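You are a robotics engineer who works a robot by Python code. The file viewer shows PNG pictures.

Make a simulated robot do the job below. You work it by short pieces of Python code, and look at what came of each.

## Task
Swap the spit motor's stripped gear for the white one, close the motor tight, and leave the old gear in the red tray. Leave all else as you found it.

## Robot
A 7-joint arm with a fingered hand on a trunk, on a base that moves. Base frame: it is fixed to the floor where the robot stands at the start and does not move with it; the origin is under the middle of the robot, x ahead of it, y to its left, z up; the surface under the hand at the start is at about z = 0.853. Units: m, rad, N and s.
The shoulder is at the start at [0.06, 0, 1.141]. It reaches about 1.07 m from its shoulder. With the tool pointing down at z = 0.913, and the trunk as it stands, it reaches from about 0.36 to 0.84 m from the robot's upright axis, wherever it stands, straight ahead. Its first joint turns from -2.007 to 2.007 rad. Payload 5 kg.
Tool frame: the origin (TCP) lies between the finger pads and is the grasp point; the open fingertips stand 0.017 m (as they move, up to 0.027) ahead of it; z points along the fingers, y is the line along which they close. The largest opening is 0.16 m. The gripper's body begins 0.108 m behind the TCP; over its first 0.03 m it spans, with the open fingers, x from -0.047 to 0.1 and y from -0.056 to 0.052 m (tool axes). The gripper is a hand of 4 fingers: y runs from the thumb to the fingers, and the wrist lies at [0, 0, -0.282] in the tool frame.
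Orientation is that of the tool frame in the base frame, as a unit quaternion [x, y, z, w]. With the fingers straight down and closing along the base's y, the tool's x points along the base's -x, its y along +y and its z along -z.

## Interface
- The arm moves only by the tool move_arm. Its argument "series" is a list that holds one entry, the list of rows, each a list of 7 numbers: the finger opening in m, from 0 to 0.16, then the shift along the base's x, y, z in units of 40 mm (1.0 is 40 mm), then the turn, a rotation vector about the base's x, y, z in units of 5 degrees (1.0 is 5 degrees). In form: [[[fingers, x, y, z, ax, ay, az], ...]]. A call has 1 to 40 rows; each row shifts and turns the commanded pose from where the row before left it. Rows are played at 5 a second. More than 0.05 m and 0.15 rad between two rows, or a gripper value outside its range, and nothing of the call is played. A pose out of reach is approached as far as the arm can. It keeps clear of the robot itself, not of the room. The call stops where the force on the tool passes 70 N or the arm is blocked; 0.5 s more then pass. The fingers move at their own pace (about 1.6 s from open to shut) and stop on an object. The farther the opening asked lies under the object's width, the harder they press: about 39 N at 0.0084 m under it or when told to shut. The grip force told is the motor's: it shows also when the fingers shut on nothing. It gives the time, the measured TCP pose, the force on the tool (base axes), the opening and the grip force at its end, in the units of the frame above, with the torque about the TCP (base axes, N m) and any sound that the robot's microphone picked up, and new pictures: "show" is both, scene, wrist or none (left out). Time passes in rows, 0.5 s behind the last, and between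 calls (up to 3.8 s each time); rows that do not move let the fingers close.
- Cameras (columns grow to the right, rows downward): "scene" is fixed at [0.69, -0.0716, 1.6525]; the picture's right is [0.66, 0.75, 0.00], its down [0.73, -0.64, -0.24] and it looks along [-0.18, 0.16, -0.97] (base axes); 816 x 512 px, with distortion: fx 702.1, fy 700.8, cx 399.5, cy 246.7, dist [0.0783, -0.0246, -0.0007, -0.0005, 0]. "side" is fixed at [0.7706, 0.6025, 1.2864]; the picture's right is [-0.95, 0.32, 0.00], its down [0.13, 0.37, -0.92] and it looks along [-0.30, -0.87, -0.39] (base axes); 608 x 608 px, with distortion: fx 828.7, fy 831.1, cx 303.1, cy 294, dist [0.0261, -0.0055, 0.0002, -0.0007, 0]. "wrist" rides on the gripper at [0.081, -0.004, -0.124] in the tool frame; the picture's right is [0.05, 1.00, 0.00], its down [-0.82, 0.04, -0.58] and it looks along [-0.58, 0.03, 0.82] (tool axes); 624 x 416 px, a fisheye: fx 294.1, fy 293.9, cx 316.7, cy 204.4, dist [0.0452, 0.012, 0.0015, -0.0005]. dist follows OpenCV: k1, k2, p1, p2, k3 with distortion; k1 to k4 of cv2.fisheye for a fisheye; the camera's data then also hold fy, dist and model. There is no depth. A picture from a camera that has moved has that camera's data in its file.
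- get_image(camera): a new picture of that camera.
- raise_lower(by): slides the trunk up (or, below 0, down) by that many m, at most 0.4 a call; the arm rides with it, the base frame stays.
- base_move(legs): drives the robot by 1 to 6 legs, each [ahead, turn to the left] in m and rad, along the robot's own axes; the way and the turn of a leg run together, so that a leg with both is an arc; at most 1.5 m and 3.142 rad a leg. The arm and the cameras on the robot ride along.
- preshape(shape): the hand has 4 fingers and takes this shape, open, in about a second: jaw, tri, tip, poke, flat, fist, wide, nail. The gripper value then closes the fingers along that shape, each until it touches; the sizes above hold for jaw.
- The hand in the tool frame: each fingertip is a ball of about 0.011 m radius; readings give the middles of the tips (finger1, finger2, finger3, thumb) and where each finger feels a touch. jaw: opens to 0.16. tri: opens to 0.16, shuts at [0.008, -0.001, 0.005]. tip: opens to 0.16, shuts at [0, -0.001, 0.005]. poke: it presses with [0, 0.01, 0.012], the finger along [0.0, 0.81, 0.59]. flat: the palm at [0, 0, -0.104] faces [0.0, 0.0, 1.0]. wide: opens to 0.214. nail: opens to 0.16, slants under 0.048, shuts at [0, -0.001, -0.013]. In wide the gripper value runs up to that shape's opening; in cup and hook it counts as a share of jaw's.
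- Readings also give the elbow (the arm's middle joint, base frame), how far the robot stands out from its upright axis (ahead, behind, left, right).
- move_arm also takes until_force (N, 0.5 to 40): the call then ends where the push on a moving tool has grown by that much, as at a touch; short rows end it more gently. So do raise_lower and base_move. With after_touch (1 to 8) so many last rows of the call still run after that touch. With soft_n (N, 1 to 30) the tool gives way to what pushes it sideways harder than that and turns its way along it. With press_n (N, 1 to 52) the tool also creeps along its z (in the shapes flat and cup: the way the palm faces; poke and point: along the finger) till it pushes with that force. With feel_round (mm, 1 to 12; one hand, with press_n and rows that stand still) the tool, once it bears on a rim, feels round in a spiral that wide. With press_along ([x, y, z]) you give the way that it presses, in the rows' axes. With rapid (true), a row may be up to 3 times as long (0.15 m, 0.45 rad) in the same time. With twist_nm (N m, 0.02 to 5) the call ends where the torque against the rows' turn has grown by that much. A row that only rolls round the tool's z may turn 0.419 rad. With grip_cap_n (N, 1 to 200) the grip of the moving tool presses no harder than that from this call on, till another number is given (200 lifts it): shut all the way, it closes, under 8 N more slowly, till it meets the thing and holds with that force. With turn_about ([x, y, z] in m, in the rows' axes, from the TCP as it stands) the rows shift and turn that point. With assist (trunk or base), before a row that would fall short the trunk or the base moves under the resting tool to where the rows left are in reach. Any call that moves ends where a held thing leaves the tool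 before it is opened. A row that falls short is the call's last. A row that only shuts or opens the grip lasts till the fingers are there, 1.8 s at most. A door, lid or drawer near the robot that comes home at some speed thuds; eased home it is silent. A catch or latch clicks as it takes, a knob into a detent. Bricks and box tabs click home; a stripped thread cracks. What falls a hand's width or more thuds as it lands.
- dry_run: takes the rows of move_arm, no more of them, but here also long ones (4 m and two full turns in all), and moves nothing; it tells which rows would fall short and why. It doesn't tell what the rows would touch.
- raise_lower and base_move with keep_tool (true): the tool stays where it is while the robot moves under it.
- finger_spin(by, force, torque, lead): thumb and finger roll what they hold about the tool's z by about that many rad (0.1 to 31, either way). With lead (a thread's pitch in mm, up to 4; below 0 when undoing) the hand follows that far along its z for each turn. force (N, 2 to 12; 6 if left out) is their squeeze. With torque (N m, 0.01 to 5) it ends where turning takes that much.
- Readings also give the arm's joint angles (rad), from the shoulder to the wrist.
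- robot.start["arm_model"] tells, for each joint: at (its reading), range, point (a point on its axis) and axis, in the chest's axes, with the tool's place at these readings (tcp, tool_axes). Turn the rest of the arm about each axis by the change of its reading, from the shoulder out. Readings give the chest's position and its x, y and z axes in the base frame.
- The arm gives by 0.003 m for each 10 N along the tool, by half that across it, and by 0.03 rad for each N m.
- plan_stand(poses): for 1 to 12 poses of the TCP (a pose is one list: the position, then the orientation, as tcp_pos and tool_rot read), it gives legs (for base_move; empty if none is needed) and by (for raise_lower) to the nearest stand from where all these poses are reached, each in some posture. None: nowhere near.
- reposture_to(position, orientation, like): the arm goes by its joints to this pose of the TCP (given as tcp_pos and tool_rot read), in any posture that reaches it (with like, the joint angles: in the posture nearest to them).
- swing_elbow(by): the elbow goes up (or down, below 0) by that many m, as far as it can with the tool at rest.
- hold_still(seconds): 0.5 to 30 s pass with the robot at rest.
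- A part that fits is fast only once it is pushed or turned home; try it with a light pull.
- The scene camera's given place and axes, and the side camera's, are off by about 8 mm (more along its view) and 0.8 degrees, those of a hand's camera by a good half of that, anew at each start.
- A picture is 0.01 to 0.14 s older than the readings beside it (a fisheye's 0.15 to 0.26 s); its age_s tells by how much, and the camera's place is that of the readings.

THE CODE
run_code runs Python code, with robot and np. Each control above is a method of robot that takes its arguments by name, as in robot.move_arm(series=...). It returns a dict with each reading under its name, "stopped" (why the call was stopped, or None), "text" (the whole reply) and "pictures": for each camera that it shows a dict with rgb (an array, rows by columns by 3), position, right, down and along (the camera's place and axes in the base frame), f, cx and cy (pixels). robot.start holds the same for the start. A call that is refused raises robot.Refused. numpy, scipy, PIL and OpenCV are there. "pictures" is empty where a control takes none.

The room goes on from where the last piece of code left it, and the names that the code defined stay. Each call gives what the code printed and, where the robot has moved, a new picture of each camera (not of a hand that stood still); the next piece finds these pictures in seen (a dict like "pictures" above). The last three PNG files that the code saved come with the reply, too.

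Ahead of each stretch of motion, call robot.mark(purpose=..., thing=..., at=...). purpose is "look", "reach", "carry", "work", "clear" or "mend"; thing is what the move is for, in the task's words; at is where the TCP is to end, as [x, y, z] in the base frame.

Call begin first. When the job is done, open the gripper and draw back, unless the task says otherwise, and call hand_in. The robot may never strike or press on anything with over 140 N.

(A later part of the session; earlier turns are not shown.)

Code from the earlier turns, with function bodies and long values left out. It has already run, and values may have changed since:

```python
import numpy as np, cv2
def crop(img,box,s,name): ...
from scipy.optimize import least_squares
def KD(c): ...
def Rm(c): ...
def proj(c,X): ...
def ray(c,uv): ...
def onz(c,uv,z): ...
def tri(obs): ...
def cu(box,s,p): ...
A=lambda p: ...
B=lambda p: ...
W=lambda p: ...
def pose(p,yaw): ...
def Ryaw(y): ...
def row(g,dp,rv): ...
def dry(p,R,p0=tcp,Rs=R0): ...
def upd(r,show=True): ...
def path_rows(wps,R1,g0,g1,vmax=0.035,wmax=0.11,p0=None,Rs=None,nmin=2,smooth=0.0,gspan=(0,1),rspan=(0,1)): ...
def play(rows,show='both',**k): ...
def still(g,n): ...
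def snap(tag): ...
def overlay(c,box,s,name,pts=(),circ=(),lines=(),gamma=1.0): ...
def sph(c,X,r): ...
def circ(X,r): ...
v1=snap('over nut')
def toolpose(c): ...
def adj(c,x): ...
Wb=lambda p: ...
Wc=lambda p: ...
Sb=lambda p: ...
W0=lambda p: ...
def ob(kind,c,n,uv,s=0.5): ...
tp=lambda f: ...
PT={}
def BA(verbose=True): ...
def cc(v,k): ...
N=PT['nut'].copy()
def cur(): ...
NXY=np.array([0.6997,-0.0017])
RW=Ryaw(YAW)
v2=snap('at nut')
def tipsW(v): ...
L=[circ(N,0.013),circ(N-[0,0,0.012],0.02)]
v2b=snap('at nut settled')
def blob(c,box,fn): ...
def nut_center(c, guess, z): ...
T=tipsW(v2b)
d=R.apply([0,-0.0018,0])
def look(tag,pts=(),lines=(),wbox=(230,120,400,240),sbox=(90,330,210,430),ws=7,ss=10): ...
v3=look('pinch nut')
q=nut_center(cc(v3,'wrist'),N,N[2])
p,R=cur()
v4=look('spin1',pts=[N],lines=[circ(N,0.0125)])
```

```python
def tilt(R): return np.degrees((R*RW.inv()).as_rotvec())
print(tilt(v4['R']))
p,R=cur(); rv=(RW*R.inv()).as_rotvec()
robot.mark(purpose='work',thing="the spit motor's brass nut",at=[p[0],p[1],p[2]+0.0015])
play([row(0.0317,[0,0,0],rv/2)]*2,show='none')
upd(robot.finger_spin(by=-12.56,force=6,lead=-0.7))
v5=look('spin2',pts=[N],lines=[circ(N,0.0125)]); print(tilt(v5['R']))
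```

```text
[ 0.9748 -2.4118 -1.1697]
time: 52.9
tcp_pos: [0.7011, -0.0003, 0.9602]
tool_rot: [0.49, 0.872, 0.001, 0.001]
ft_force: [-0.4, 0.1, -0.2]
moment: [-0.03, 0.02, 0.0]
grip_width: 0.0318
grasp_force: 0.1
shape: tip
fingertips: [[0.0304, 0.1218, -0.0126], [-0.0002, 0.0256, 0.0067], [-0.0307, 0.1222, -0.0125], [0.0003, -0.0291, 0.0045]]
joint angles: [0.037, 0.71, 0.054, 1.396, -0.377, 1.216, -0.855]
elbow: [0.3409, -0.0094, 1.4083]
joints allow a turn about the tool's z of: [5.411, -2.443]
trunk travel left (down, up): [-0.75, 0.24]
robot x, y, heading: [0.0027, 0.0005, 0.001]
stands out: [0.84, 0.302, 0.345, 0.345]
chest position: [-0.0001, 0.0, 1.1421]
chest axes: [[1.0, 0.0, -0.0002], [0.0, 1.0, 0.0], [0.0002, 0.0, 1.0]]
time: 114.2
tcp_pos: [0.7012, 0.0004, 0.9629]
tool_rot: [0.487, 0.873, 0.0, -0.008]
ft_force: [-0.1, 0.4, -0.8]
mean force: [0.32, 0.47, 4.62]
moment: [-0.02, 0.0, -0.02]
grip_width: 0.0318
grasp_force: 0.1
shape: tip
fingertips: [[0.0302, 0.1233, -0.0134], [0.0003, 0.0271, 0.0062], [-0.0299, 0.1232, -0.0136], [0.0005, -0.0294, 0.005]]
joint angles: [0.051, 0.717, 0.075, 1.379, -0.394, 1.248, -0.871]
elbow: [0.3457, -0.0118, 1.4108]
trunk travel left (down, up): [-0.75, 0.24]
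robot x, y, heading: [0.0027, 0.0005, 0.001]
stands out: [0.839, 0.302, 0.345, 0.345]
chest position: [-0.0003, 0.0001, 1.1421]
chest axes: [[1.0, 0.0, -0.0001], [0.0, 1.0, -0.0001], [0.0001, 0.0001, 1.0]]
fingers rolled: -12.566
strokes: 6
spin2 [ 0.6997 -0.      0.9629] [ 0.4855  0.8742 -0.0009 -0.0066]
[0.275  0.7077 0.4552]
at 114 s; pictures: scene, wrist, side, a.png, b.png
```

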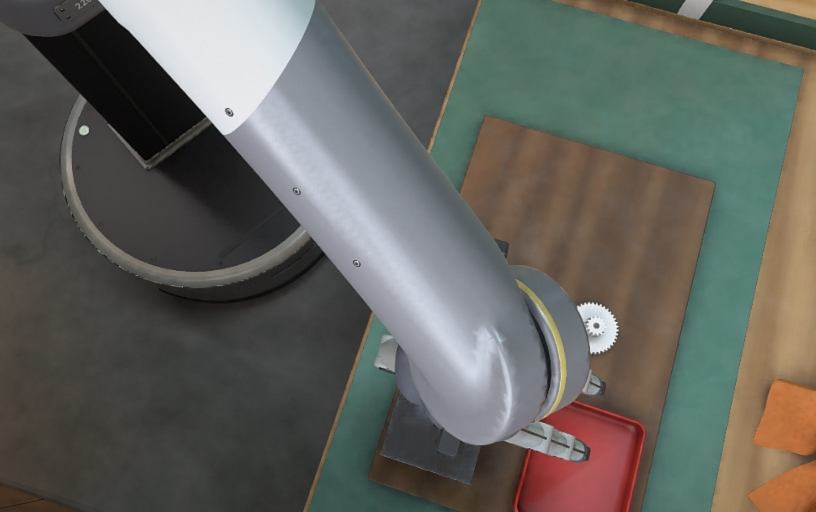

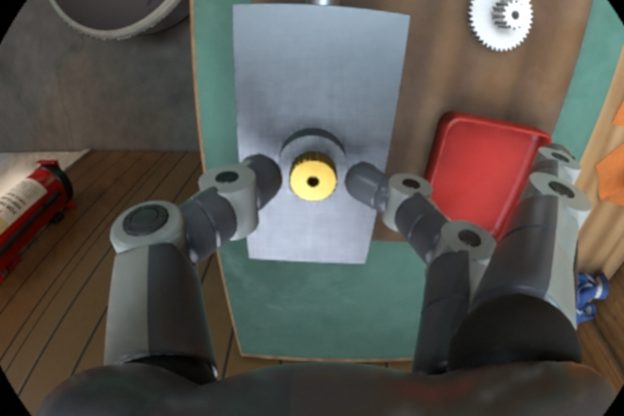

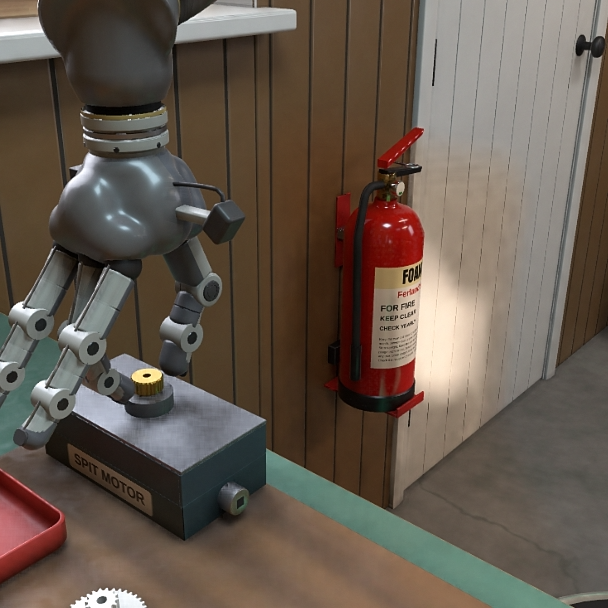

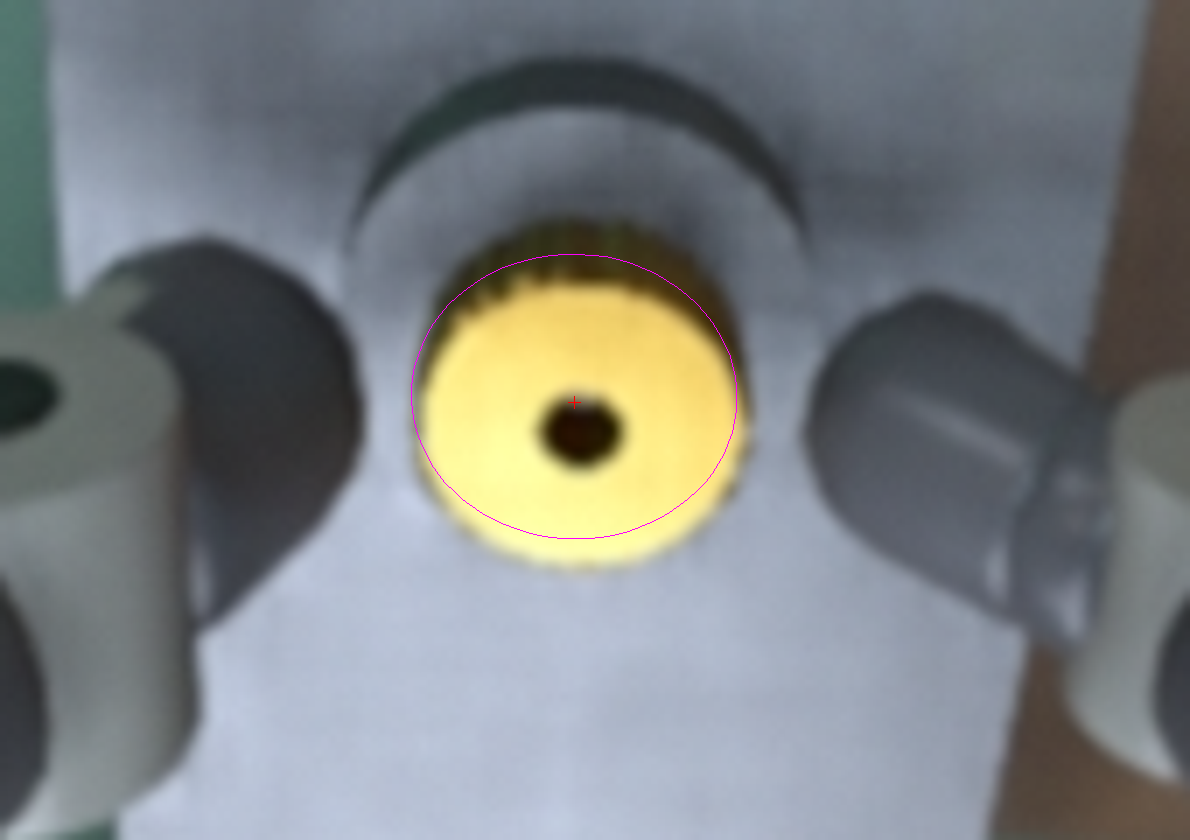

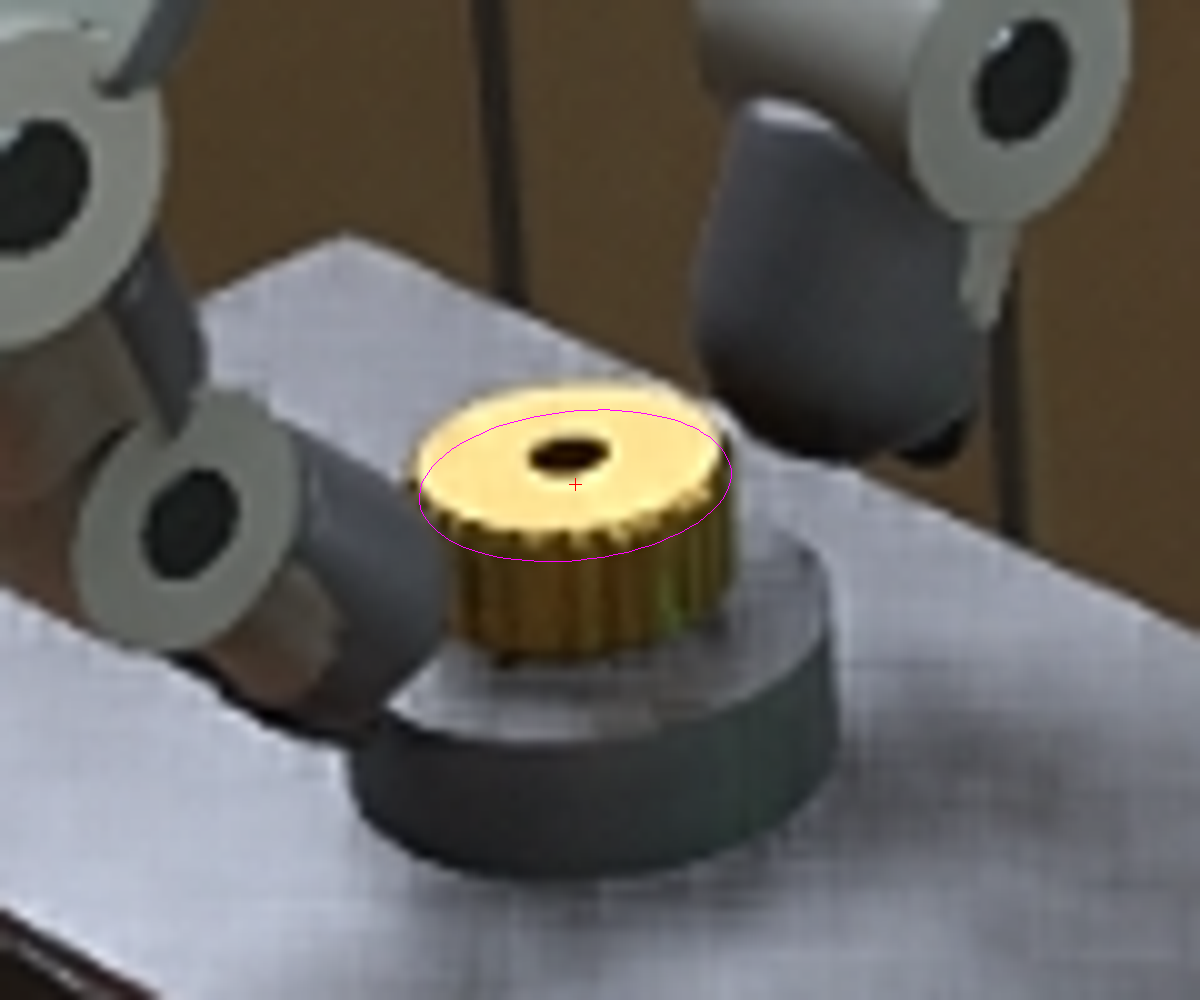

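```python
def nut_z(v):
    c=cc(v,'side'); a=c['rgb'][355:392,132:163].astype(float); s=8
    a=cv2.resize(a,None,fx=s,fy=s,interpolation=cv2.INTER_CUBIC)
    y=a.mean(2); br=((a[...,0]>215)&(a[...,0]-a[...,2]>25)).astype(np.uint8)
    cs,h=cv2.findContours(br,cv2.RETR_CCOMP,cv2.CHAIN_APPROX_NONE)
    inner=[k for k,hh in zip(cs,h[0]) if hh[3]>=0]; k=max(inner,key=cv2.contourArea); m=cv2.moments(k)
    uv=np.array([132+(m['m10']/m['m00']+.5)/s-.5,355+(m['m01']/m['m00']+.5)/s-.5])
    zs=np.linspace(0.94,0.98,401); pr=proj(c,np.c_[np.full(401,N[0]),np.full(401,N[1]),zs]); i=np.argmin(np.linalg.norm(pr-uv,axis=1))
    return zs[i],pr[i]-uv
for v in (v1,v3,v4,v5): print(nut_z(v))
z=nut_z(v5)[0]; q=nut_center(cc(v5,'wrist'),[N[0],N[1],z],z); print(q, v5['R'].inv().apply(np.r_[q[:2],z]-v5['p']))
p,R=cur(); rv=(RW*R.inv()).as_rotvec(); tgt=np.array([q[0],q[1],z+0.003]); print(tgt-p)
robot.mark(purpose='work',thing="the spit motor's brass nut",at=list(tgt+[0,0,0.002]))
play([row(0.0318,(tgt-p)/2,rv/2)]*2,show='none')
upd(robot.finger_spin(by=-15.7,force=6,lead=-0.7))
v6=look('spin3',pts=[N],lines=[circ(N,0.0125)]); print(tilt(v6['R'])); print(nut_z(v6))
```

```text
(np.float64(0.9532999999999999), array([ 0.4069, -0.0064]))
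(np.float64(0.9532999999999999), array([ 0.3647, -0.059 ]))
(np.float64(0.9541999999999999), array([ 0.5409, -0.0292]))
(np.float64(0.9561), array([ 0.583 , -0.0017]))
[ 0.7007 -0.0024  0.0122] [-0.0026 -0.0004  0.0068]
[ 0.0009 -0.0024 -0.0038]
time: 115.0
tcp_pos: [0.7011, -0.0022, 0.9606]
tool_rot: [0.49, 0.872, 0.003, -0.002]
ft_force: [-0.2, 0.1, -0.9]
moment: [0.01, 0.0, 0.03]
grip_width: 0.0318
grasp_force: 0.0
shape: tip
fingertips: [[0.0302, 0.1233, -0.0134], [0.0003, 0.0271, 0.0062], [-0.0299, 0.1232, -0.0136], [0.0005, -0.0294, 0.005]]
joint angles: [0.054, 0.714, 0.073, 1.395, -0.384, 1.218, -0.857]
elbow: [0.3418, -0.0139, 1.4065]
joints allow a turn about the tool's z of: [5.411, -2.443]
trunk travel left (down, up): [-0.75, 0.24]
robot x, y, heading: [0.0027, 0.0005, 0.001]
stands out: [0.84, 0.302, 0.345, 0.345]
chest position: [-0.0004, 0.0001, 1.1421]
chest axes: [[1.0, 0.0, 0.0], [0.0, 1.0, -0.0001], [0.0, 0.0001, 1.0]]
time: 149.1
tcp_pos: [0.7005, -0.0025, 0.9663]
tool_rot: [-0.514, 0.858, 0.003, 0.0]
ft_force: [0.4, 0.1, -0.1]
moment: [-0.04, -0.03, 0.01]
grip_width: 0.0229
grasp_force: 6.1
shape: tip
fingertips: [[0.0299, 0.0999, 0.003], [-0.0003, 0.021, 0.0057], [-0.0296, 0.0952, 0.005], [0.0002, -0.0233, 0.0041]]
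touch: [-, [0.0012, 0.0133, 0.0057], -, [-0.0013, -0.0129, 0.0045]]
joint angles: [0.318, 0.759, 0.49, 1.388, -0.726, 1.283, -2.777]
elbow: [0.3426, -0.0757, 1.3964]
trunk travel left (down, up): [-0.75, 0.24]
robot x, y, heading: [0.0027, 0.0005, 0.001]
stands out: [0.777, 0.302, 0.345, 0.345]
chest position: [-0.0003, 0.0, 1.1421]
chest axes: [[1.0, 0.0, -0.0001], [0.0, 1.0, 0.0], [0.0001, 0.0, 1.0]]
fingers rolled: -8.378
strokes: 4
stopped: it has come off its thread and is still held
spin3 [ 0.6982 -0.0015  0.9655] [-0.5133  0.8582  0.0027  0.0003]
[  0.3031  -0.2172 120.3177]
(np.float64(0.9627), array([-0.0867,  0.0023]))
at 149 s; pictures: scene, wrist, side, a.png, b.png
```

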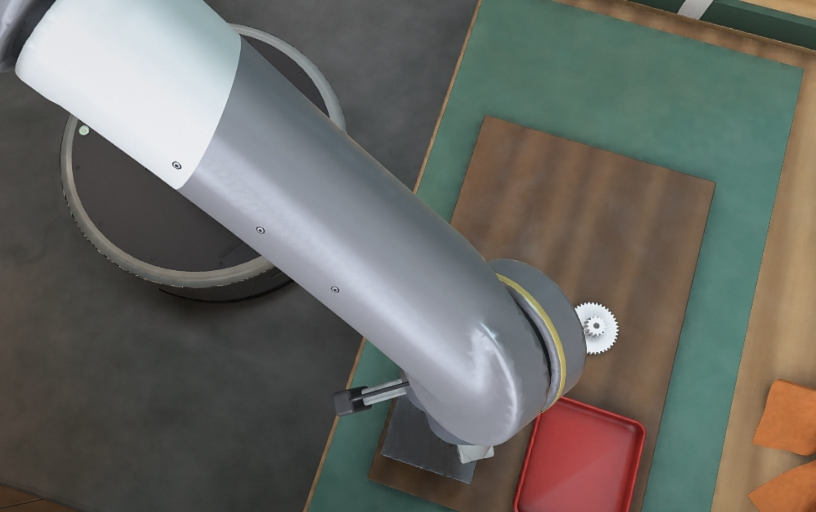

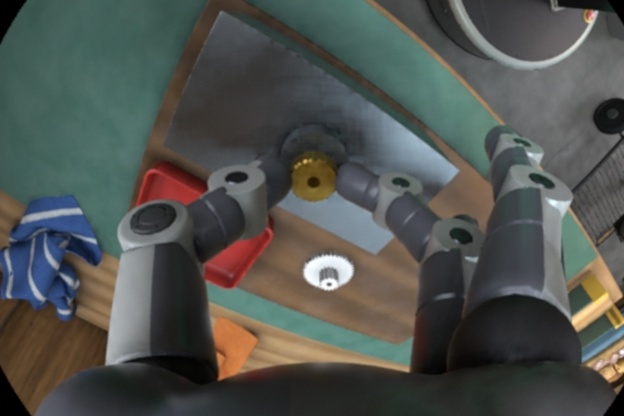

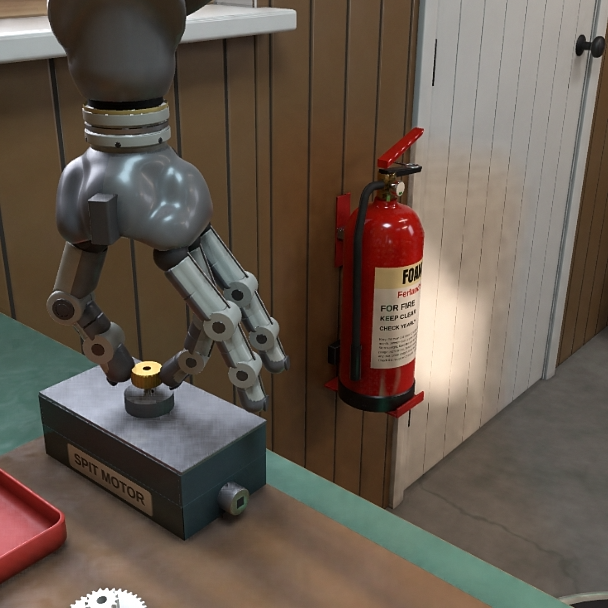

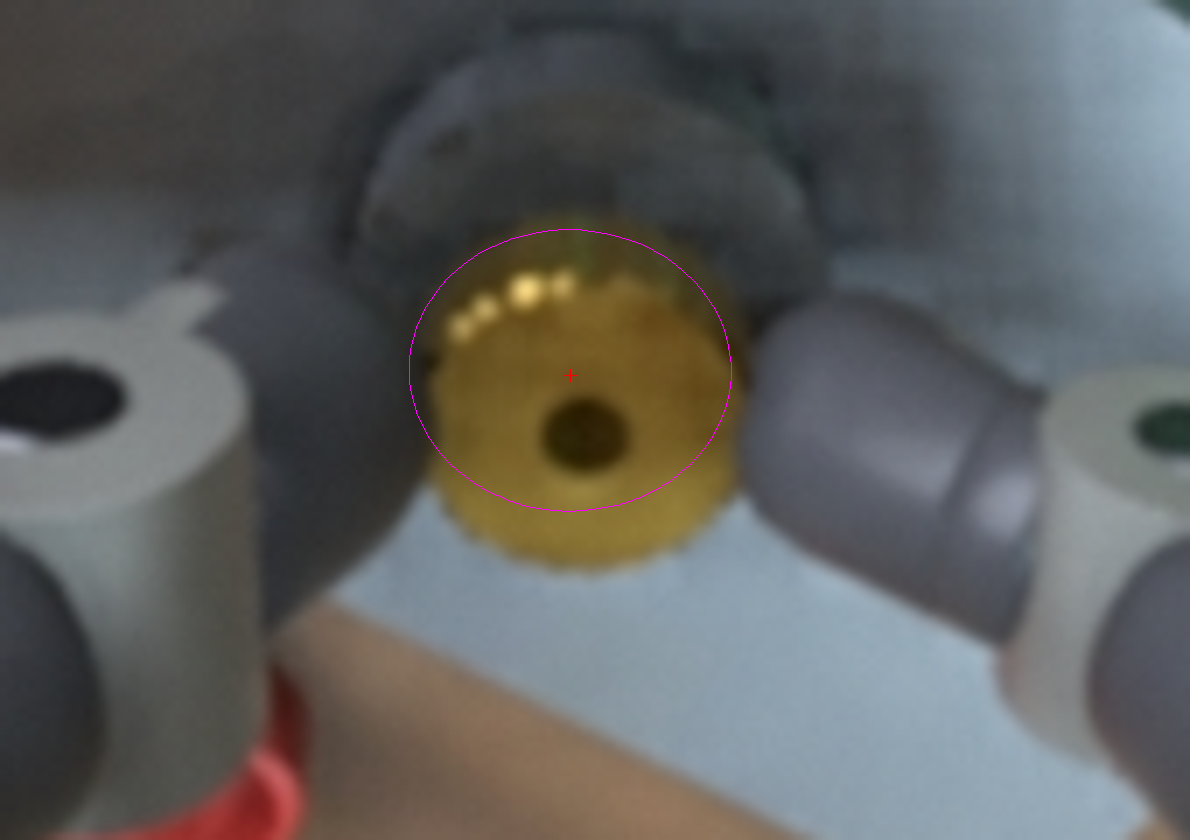

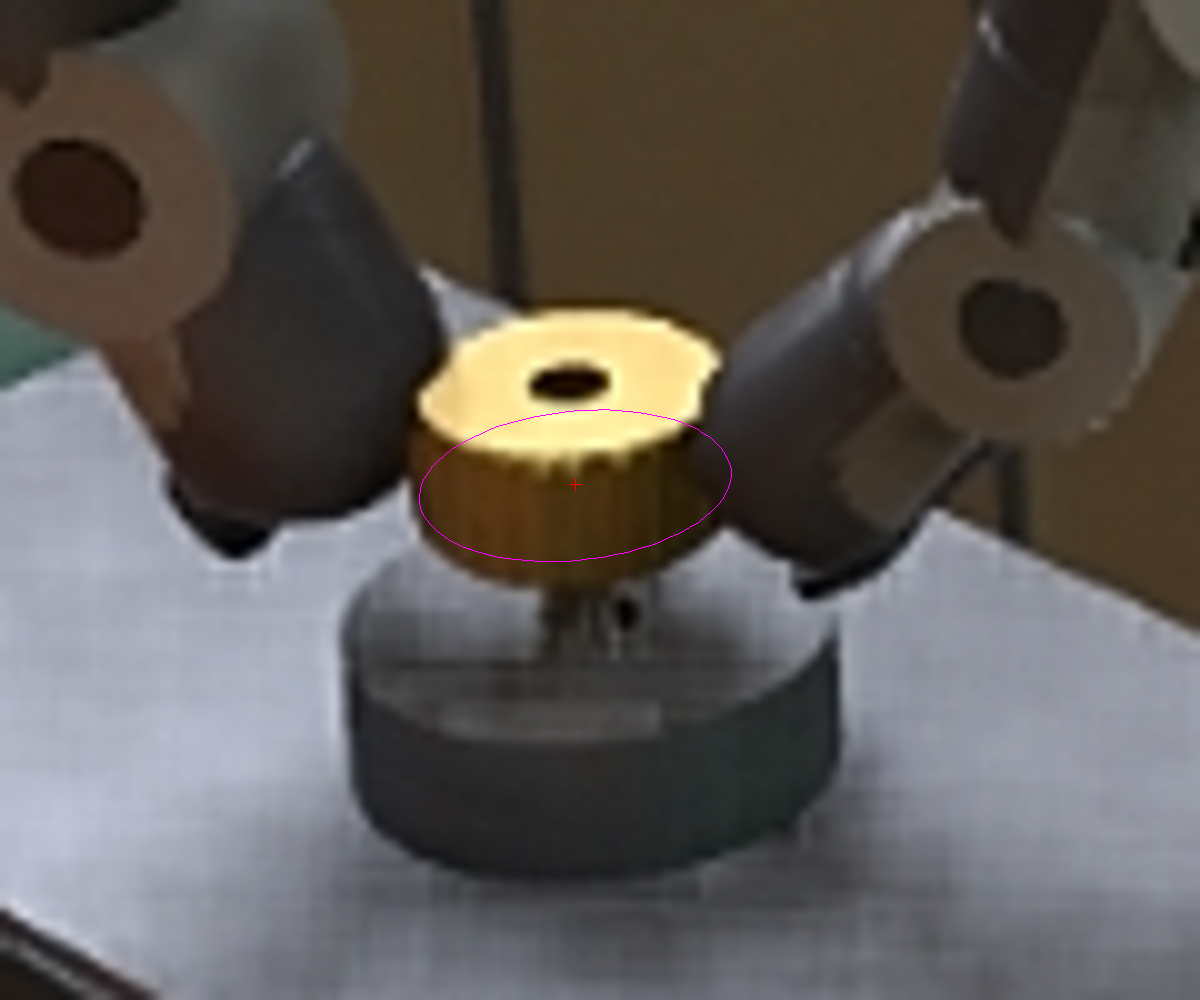

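```python
U=np.array([np.cos(np.radians(31.45)),np.sin(np.radians(31.45)),0]); V=np.array([-U[1],U[0],0])
def uv(u,v,z): return np.array([NXY[0],NXY[1],z])+u*U+v*V
def touv(X): d=np.array(X)-[NXY[0],NXY[1],0]; return np.array([d@U,d@V,d[2]])
NP=uv(0.16,0.22,0.8835); print(NP)
p,R=cur()
robot.mark(purpose='carry',thing="the spit motor's brass nut",at=list(NP))
rows=path_rows([p+[0,0,0.035],NP+[0,0,0.085],NP+[0,0,0.012]],RW,0,0,vmax=0.03,smooth=0.04,rspan=(0.07,0.88))
print(len(rows)); print(robot.dry_run(series=[rows])['text'])
play(rows,grip_cap_n=6,show='none')
p,R=cur(); print(p)
v7=look('nut over board')
```

```text
[0.7214 0.2695 0.8835]
31
every row is in reach
fingertips at the last pose, as now bent (base frame): [[0.794, 0.347, 0.893], [0.742, 0.28, 0.89], [0.821, 0.293, 0.892], [0.704, 0.257, 0.892]]
time: 155.6
tcp_pos: [0.7241, 0.2694, 0.8952]
tool_rot: [0.489, 0.872, 0.001, -0.001]
ft_force: [0.3, 0.2, 0.2]
moment: [0.0, -0.01, 0.02]
grip_width: 0.0229
grasp_force: 6.0
shape: tip
fingertips: [[0.0299, 0.0999, 0.003], [-0.0003, 0.021, 0.0057], [-0.0296, 0.0952, 0.005], [0.0002, -0.0233, 0.0041]]
touch: [-, [0.0016, 0.0132, 0.0055], -, [-0.0008, -0.0134, 0.004]]
joint angles: [-0.326, 0.998, 0.11, 1.04, -0.463, 1.304, -0.483]
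elbow: [0.385, 0.1168, 1.3177]
joints allow a turn about the tool's z of: [4.363, -2.618]
trunk travel left (down, up): [-0.75, 0.24]
robot x, y, heading: [0.0027, 0.0005, 0.001]
stands out: [0.837, 0.302, 0.362, 0.345]
chest position: [-0.0002, 0.0003, 1.1421]
chest axes: [[1.0, 0.0, -0.0002], [0.0, 1.0, -0.0002], [0.0002, 0.0002, 1.0]]
[0.7229 0.2682 0.8937]
nut over board [0.7229 0.2682 0.8937] [ 0.4884  0.8726  0.0013 -0.0008]
at 156 s; pictures: scene, wrist, side, a.png, b.png
```

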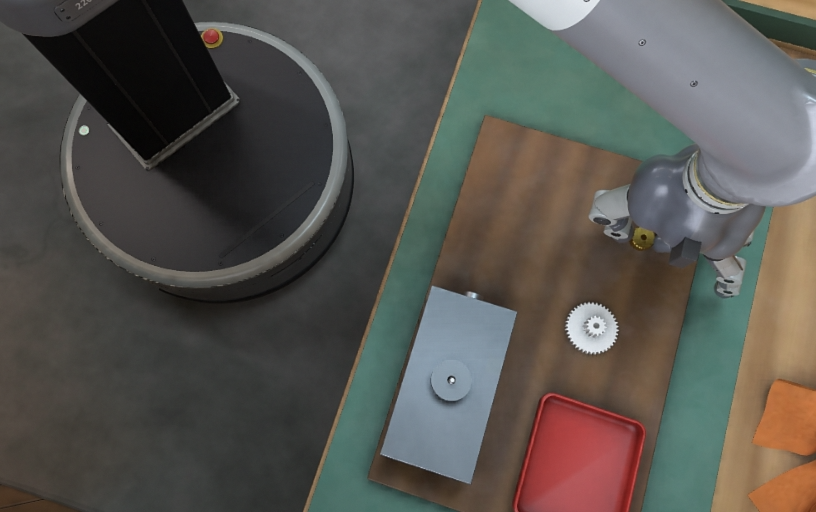

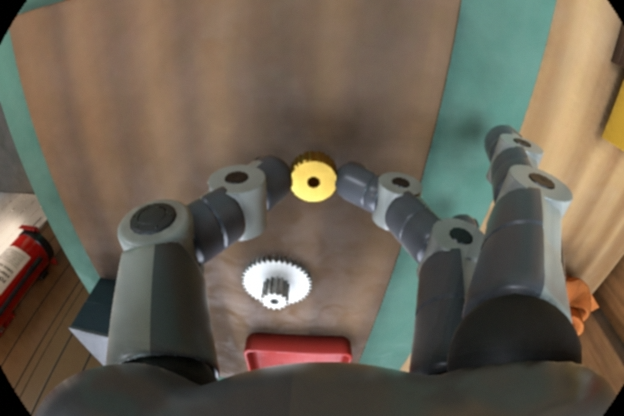

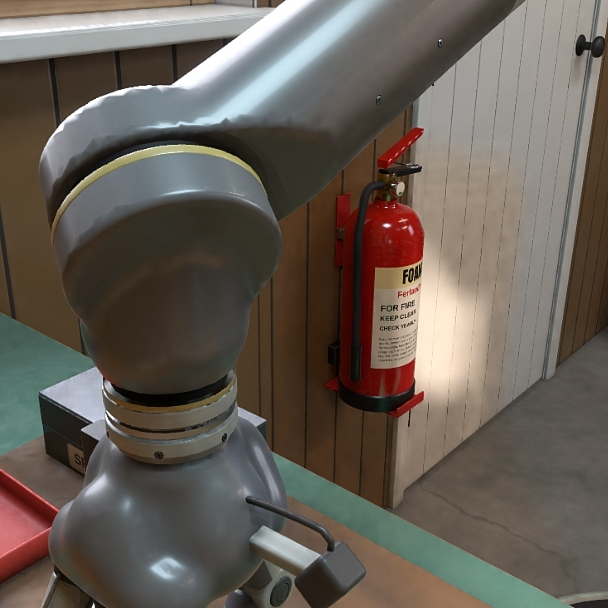

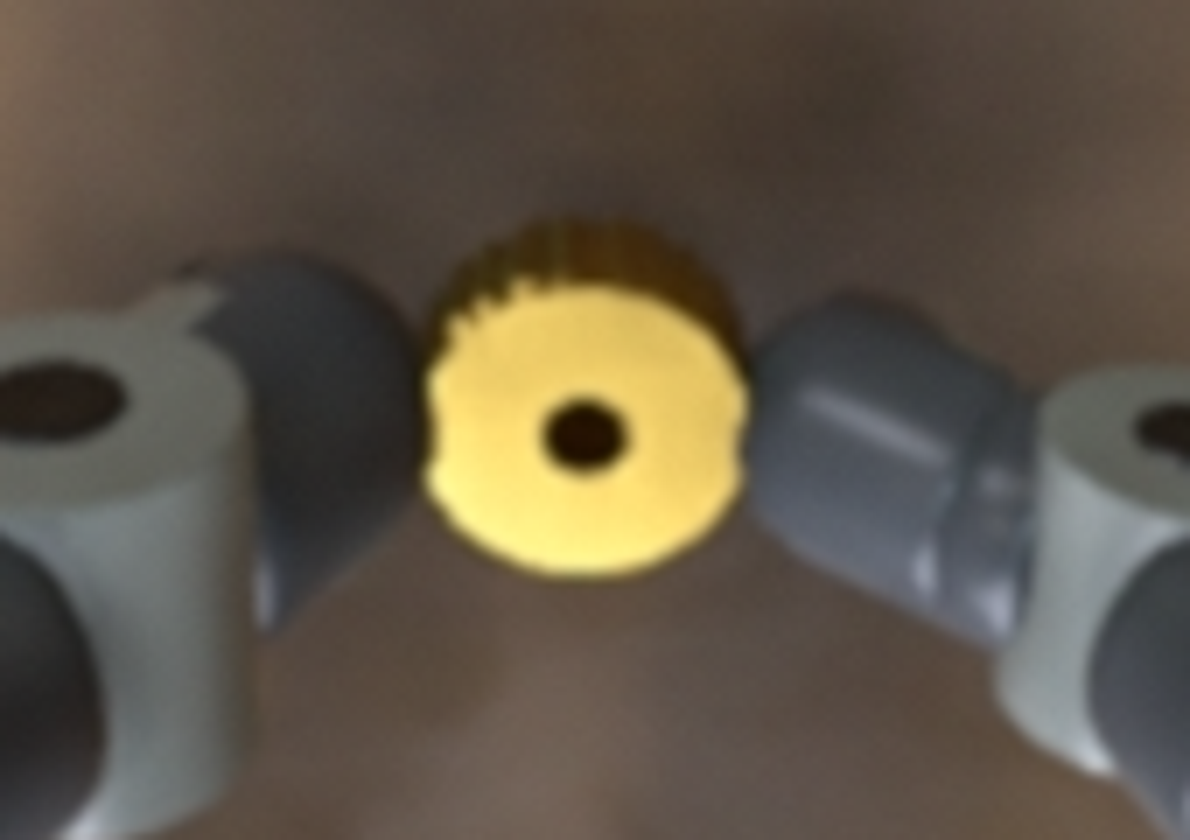

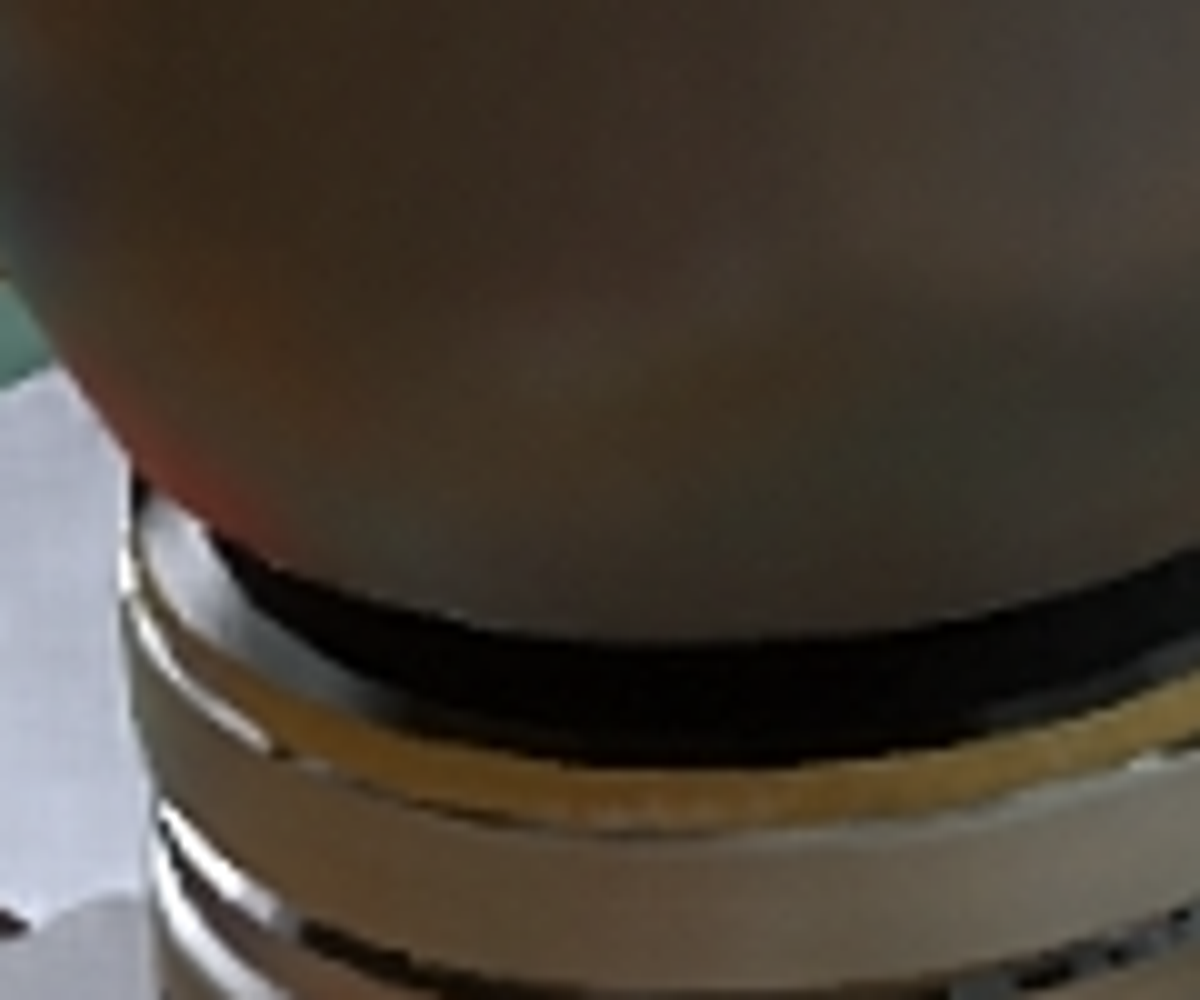

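```python
robot.mark(purpose='carry',thing="the spit motor's brass nut",at=[p[0],p[1],0.8835])
play([row(0,[0,0,-0.0025],[0,0,0])]*2+[row(0,[0,0,-0.0013],[0,0,0])]*8,until_force=1.5,grip_cap_n=6,show='none')
v8=look('nut down')
crop(v7['scene']['rgb'],(370,270,530,500),5,'b.png')
```

```text
time: 157.9
tcp_pos: [0.7235, 0.2696, 0.8833]
tool_rot: [0.489, 0.872, 0.001, -0.001]
ft_force: [0.0, 0.7, 0.9]
moment: [-0.03, 0.0, 0.02]
grip_width: 0.0229
grasp_force: 6.4
shape: tip
fingertips: [[0.0299, 0.0999, 0.003], [-0.0003, 0.021, 0.0057], [-0.0296, 0.0952, 0.005], [0.0002, -0.0233, 0.0041]]
touch: [-, [0.0005, 0.0127, 0.0059], -, [-0.0015, -0.015, 0.0063]]
joint angles: [-0.328, 1.014, 0.11, 1.042, -0.459, 1.283, -0.473]
elbow: [0.3921, 0.1165, 1.3117]
joints allow a turn about the tool's z of: [4.363, -2.793]
trunk travel left (down, up): [-0.75, 0.24]
robot x, y, heading: [0.0027, 0.0005, 0.001]
stands out: [0.837, 0.302, 0.363, 0.345]
chest position: [-0.0003, 0.0002, 1.1421]
chest axes: [[1.0, 0.0, -0.0001], [0.0, 1.0, -0.0001], [0.0001, 0.0001, 1.0]]
stopped in row 9: the force on the tool changed by as much as was asked; the commanded pose now lies on the row's line, as far along as the tool got
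nut down [0.7223 0.2693 0.8832] [ 0.4886  0.8725  0.0023 -0.0012]
at 158 s; pictures: scene, wrist, side, a.png, b.png
```

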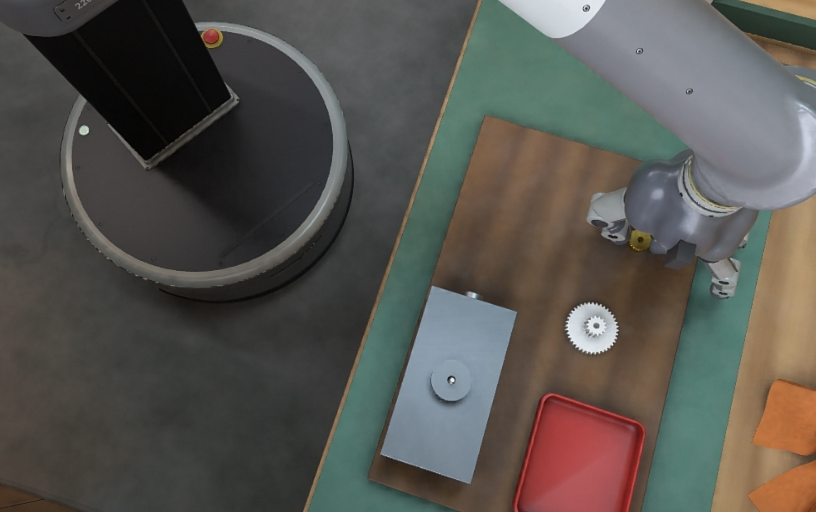

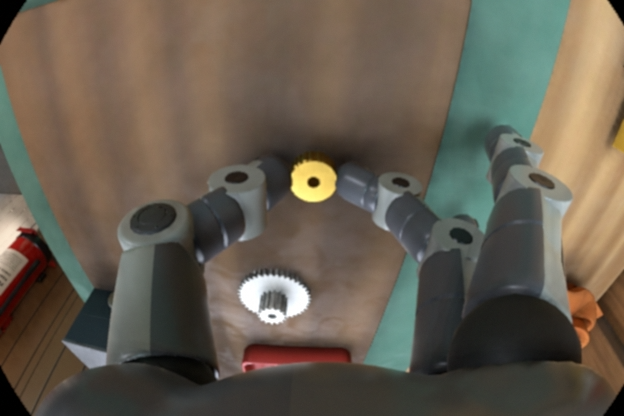

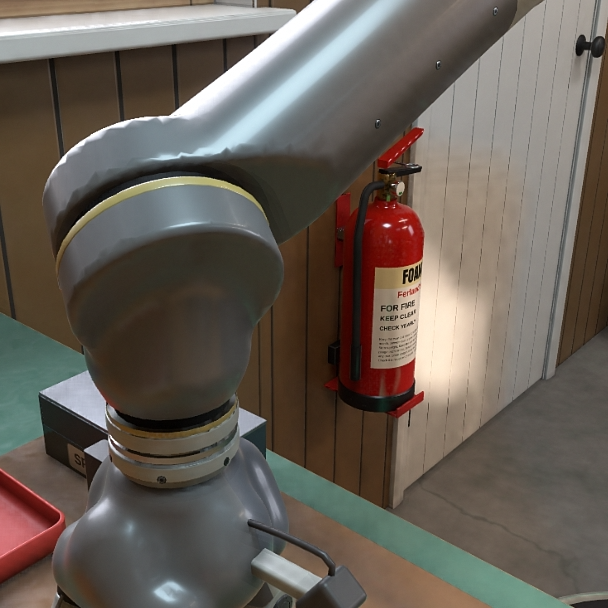

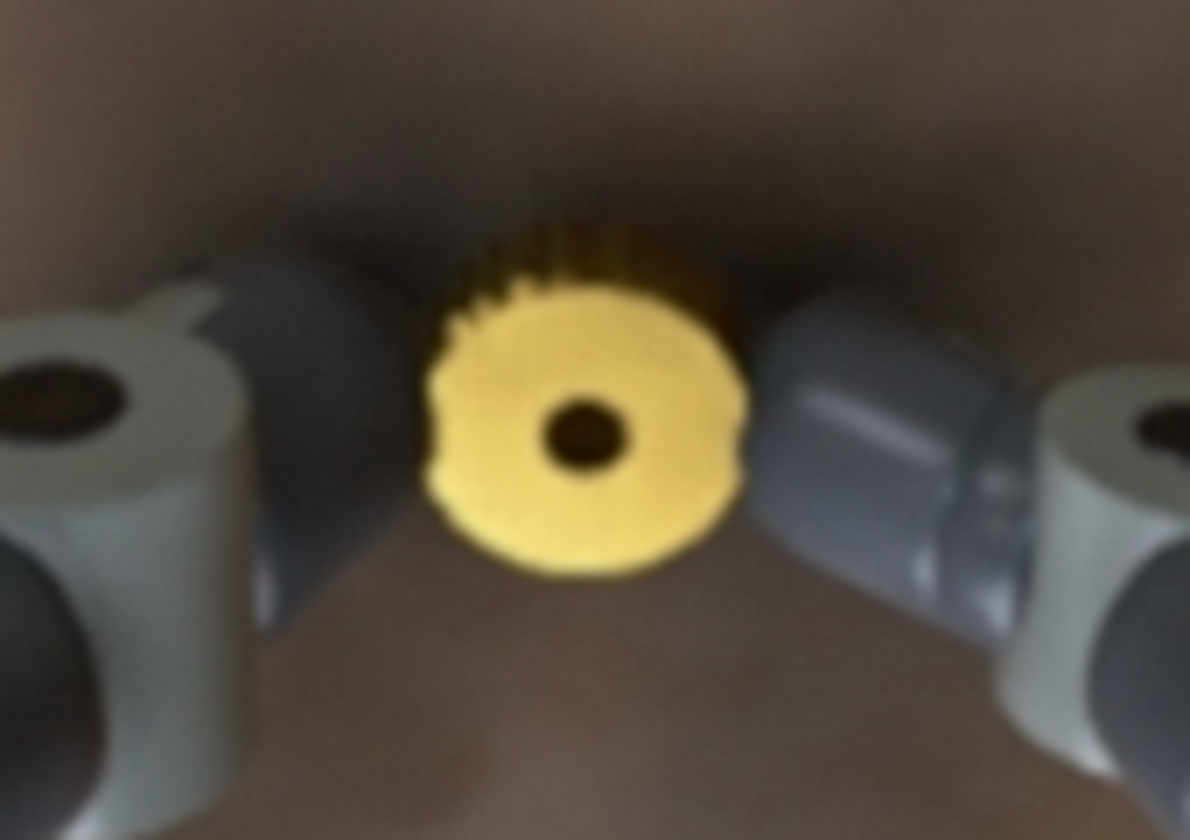

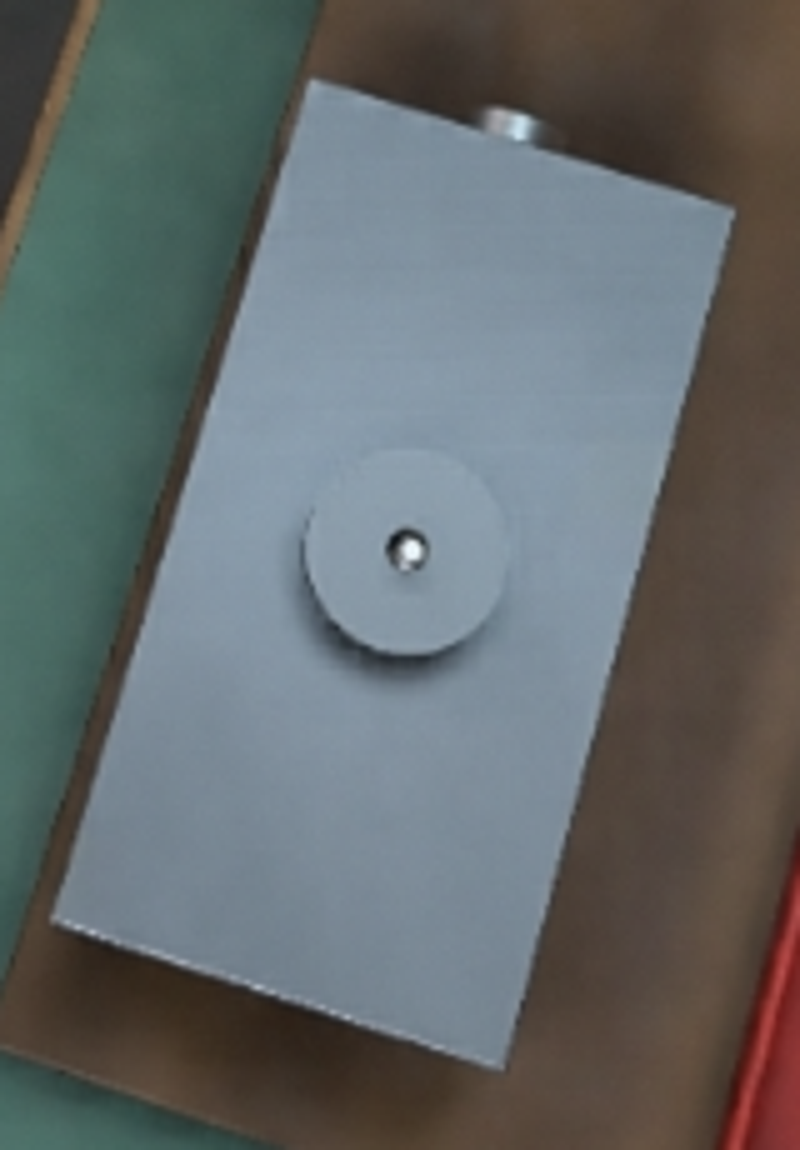

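```python
p,R=cur(); NUT_TCP=p.copy()
robot.mark(purpose='clear',thing="the spit motor's brass nut",at=list(p+[0,0,0.04]))
play([row(0.027,[0,0,0.0003],[0,0,0]),row(0.034,[0,0,0],[0,0,0]),row(0.042,[0,0,0.002],[0,0,0]),row(0.048,[0,0,0.008],[0,0,0]),row(0.055,[0,0,0.014],[0,0,0])],show='none')
v9=snap('nut released')
p,R=cur(); tgt=uv(0,0,0.985)
robot.mark(purpose='reach',thing="the spit motor's lid",at=list(tgt))
rows=path_rows([[p[0],p[1],0.99],tgt],RW,0.055,0.16,vmax=0.035,smooth=0.07,gspan=(0.15,0.9))
play(rows,show='none')
upd(robot.preshape(shape='jaw'))
v10=look('over lid',wbox=(200,0,440,260),ws=4,sbox=(0,280,300,560),ss=4,lines=[[PT[k] for k in('c_ul','c_ur','c_lr','c_ll','c_ul')]])
```

```text
time: 160.0
tcp_pos: [0.7234, 0.2691, 0.9087]
tool_rot: [0.489, 0.872, 0.002, 0.0]
ft_force: [0.0, -0.5, 0.9]
moment: [-0.03, 0.04, -0.01]
grip_width: 0.055
grasp_force: 0.1
shape: tip
fingertips: [[0.0301, 0.1235, -0.014], [-0.0002, 0.0379, 0.0059], [-0.03, 0.1238, -0.0142], [0.0, -0.0398, 0.0042]]
joint angles: [-0.328, 0.981, 0.108, 1.037, -0.468, 1.326, -0.492]
elbow: [0.3846, 0.1155, 1.3232]
joints allow a turn about the tool's z of: [4.363, -2.618]
trunk travel left (down, up): [-0.75, 0.24]
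robot x, y, heading: [0.0027, 0.0005, 0.001]
stands out: [0.864, 0.302, 0.376, 0.345]
chest position: [-0.0003, 0.0002, 1.1421]
chest axes: [[1.0, 0.0, -0.0001], [0.0, 1.0, -0.0002], [0.0001, 0.0002, 1.0]]
time: 163.0
tcp_pos: [0.6992, -0.0008, 0.9874]
tool_rot: [0.488, 0.873, 0.001, 0.0]
ft_force: [-0.1, -1.2, 0.1]
moment: [-0.02, 0.04, 0.02]
grip_width: 0.1577
grasp_force: 0.0
shape: tip
fingertips: [[0.0302, 0.1253, -0.0155], [0.0, 0.09, 0.0057], [-0.0303, 0.1235, -0.013], [0.0, -0.0915, 0.0039]]
joint angles: [0.056, 0.682, 0.082, 1.374, -0.415, 1.283, -0.874]
elbow: [0.3336, -0.0127, 1.4178]
joints allow a turn about the tool's z of: [5.411, -2.443]
trunk travel left (down, up): [-0.75, 0.24]
robot x, y, heading: [0.0027, 0.0005, 0.001]
stands out: [0.84, 0.302, 0.345, 0.345]
chest position: [-0.0003, 0.0, 1.1421]
chest axes: [[1.0, 0.0, -0.0001], [0.0, 1.0, 0.0], [0.0001, 0.0, 1.0]]
time: 163.9
tcp_pos: [0.6994, -0.0005, 0.9872]
tool_rot: [0.488, 0.873, 0.0, -0.001]
ft_force: [0.6, -0.2, 0.1]
moment: [0.0, -0.04, -0.03]
grip_width: 0.1588
grasp_force: 0.1
shape: jaw
fingertips: [[0.0299, 0.0929, 0.0059], [0.0, 0.09, 0.0057], [-0.0296, 0.0916, 0.0064], [-0.0001, -0.0934, 0.0044]]
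joint angles: [0.054, 0.682, 0.082, 1.372, -0.415, 1.285, -0.873]
elbow: [0.335, -0.0119, 1.4162]
trunk travel left (down, up): [-0.75, 0.24]
robot x, y, heading: [0.0027, 0.0005, 0.001]
stands out: [0.811, 0.302, 0.345, 0.345]
chest position: [-0.0003, 0.0001, 1.1421]
chest axes: [[1.0, 0.0, -0.0001], [0.0, 1.0, -0.0001], [0.0001, 0.0001, 1.0]]
over lid [ 0.6989 -0.0019  0.9865] [ 0.4882  0.8728 -0.0012  0.0001]
at 164 s; pictures: scene, wrist, side, a.png, b.png
```

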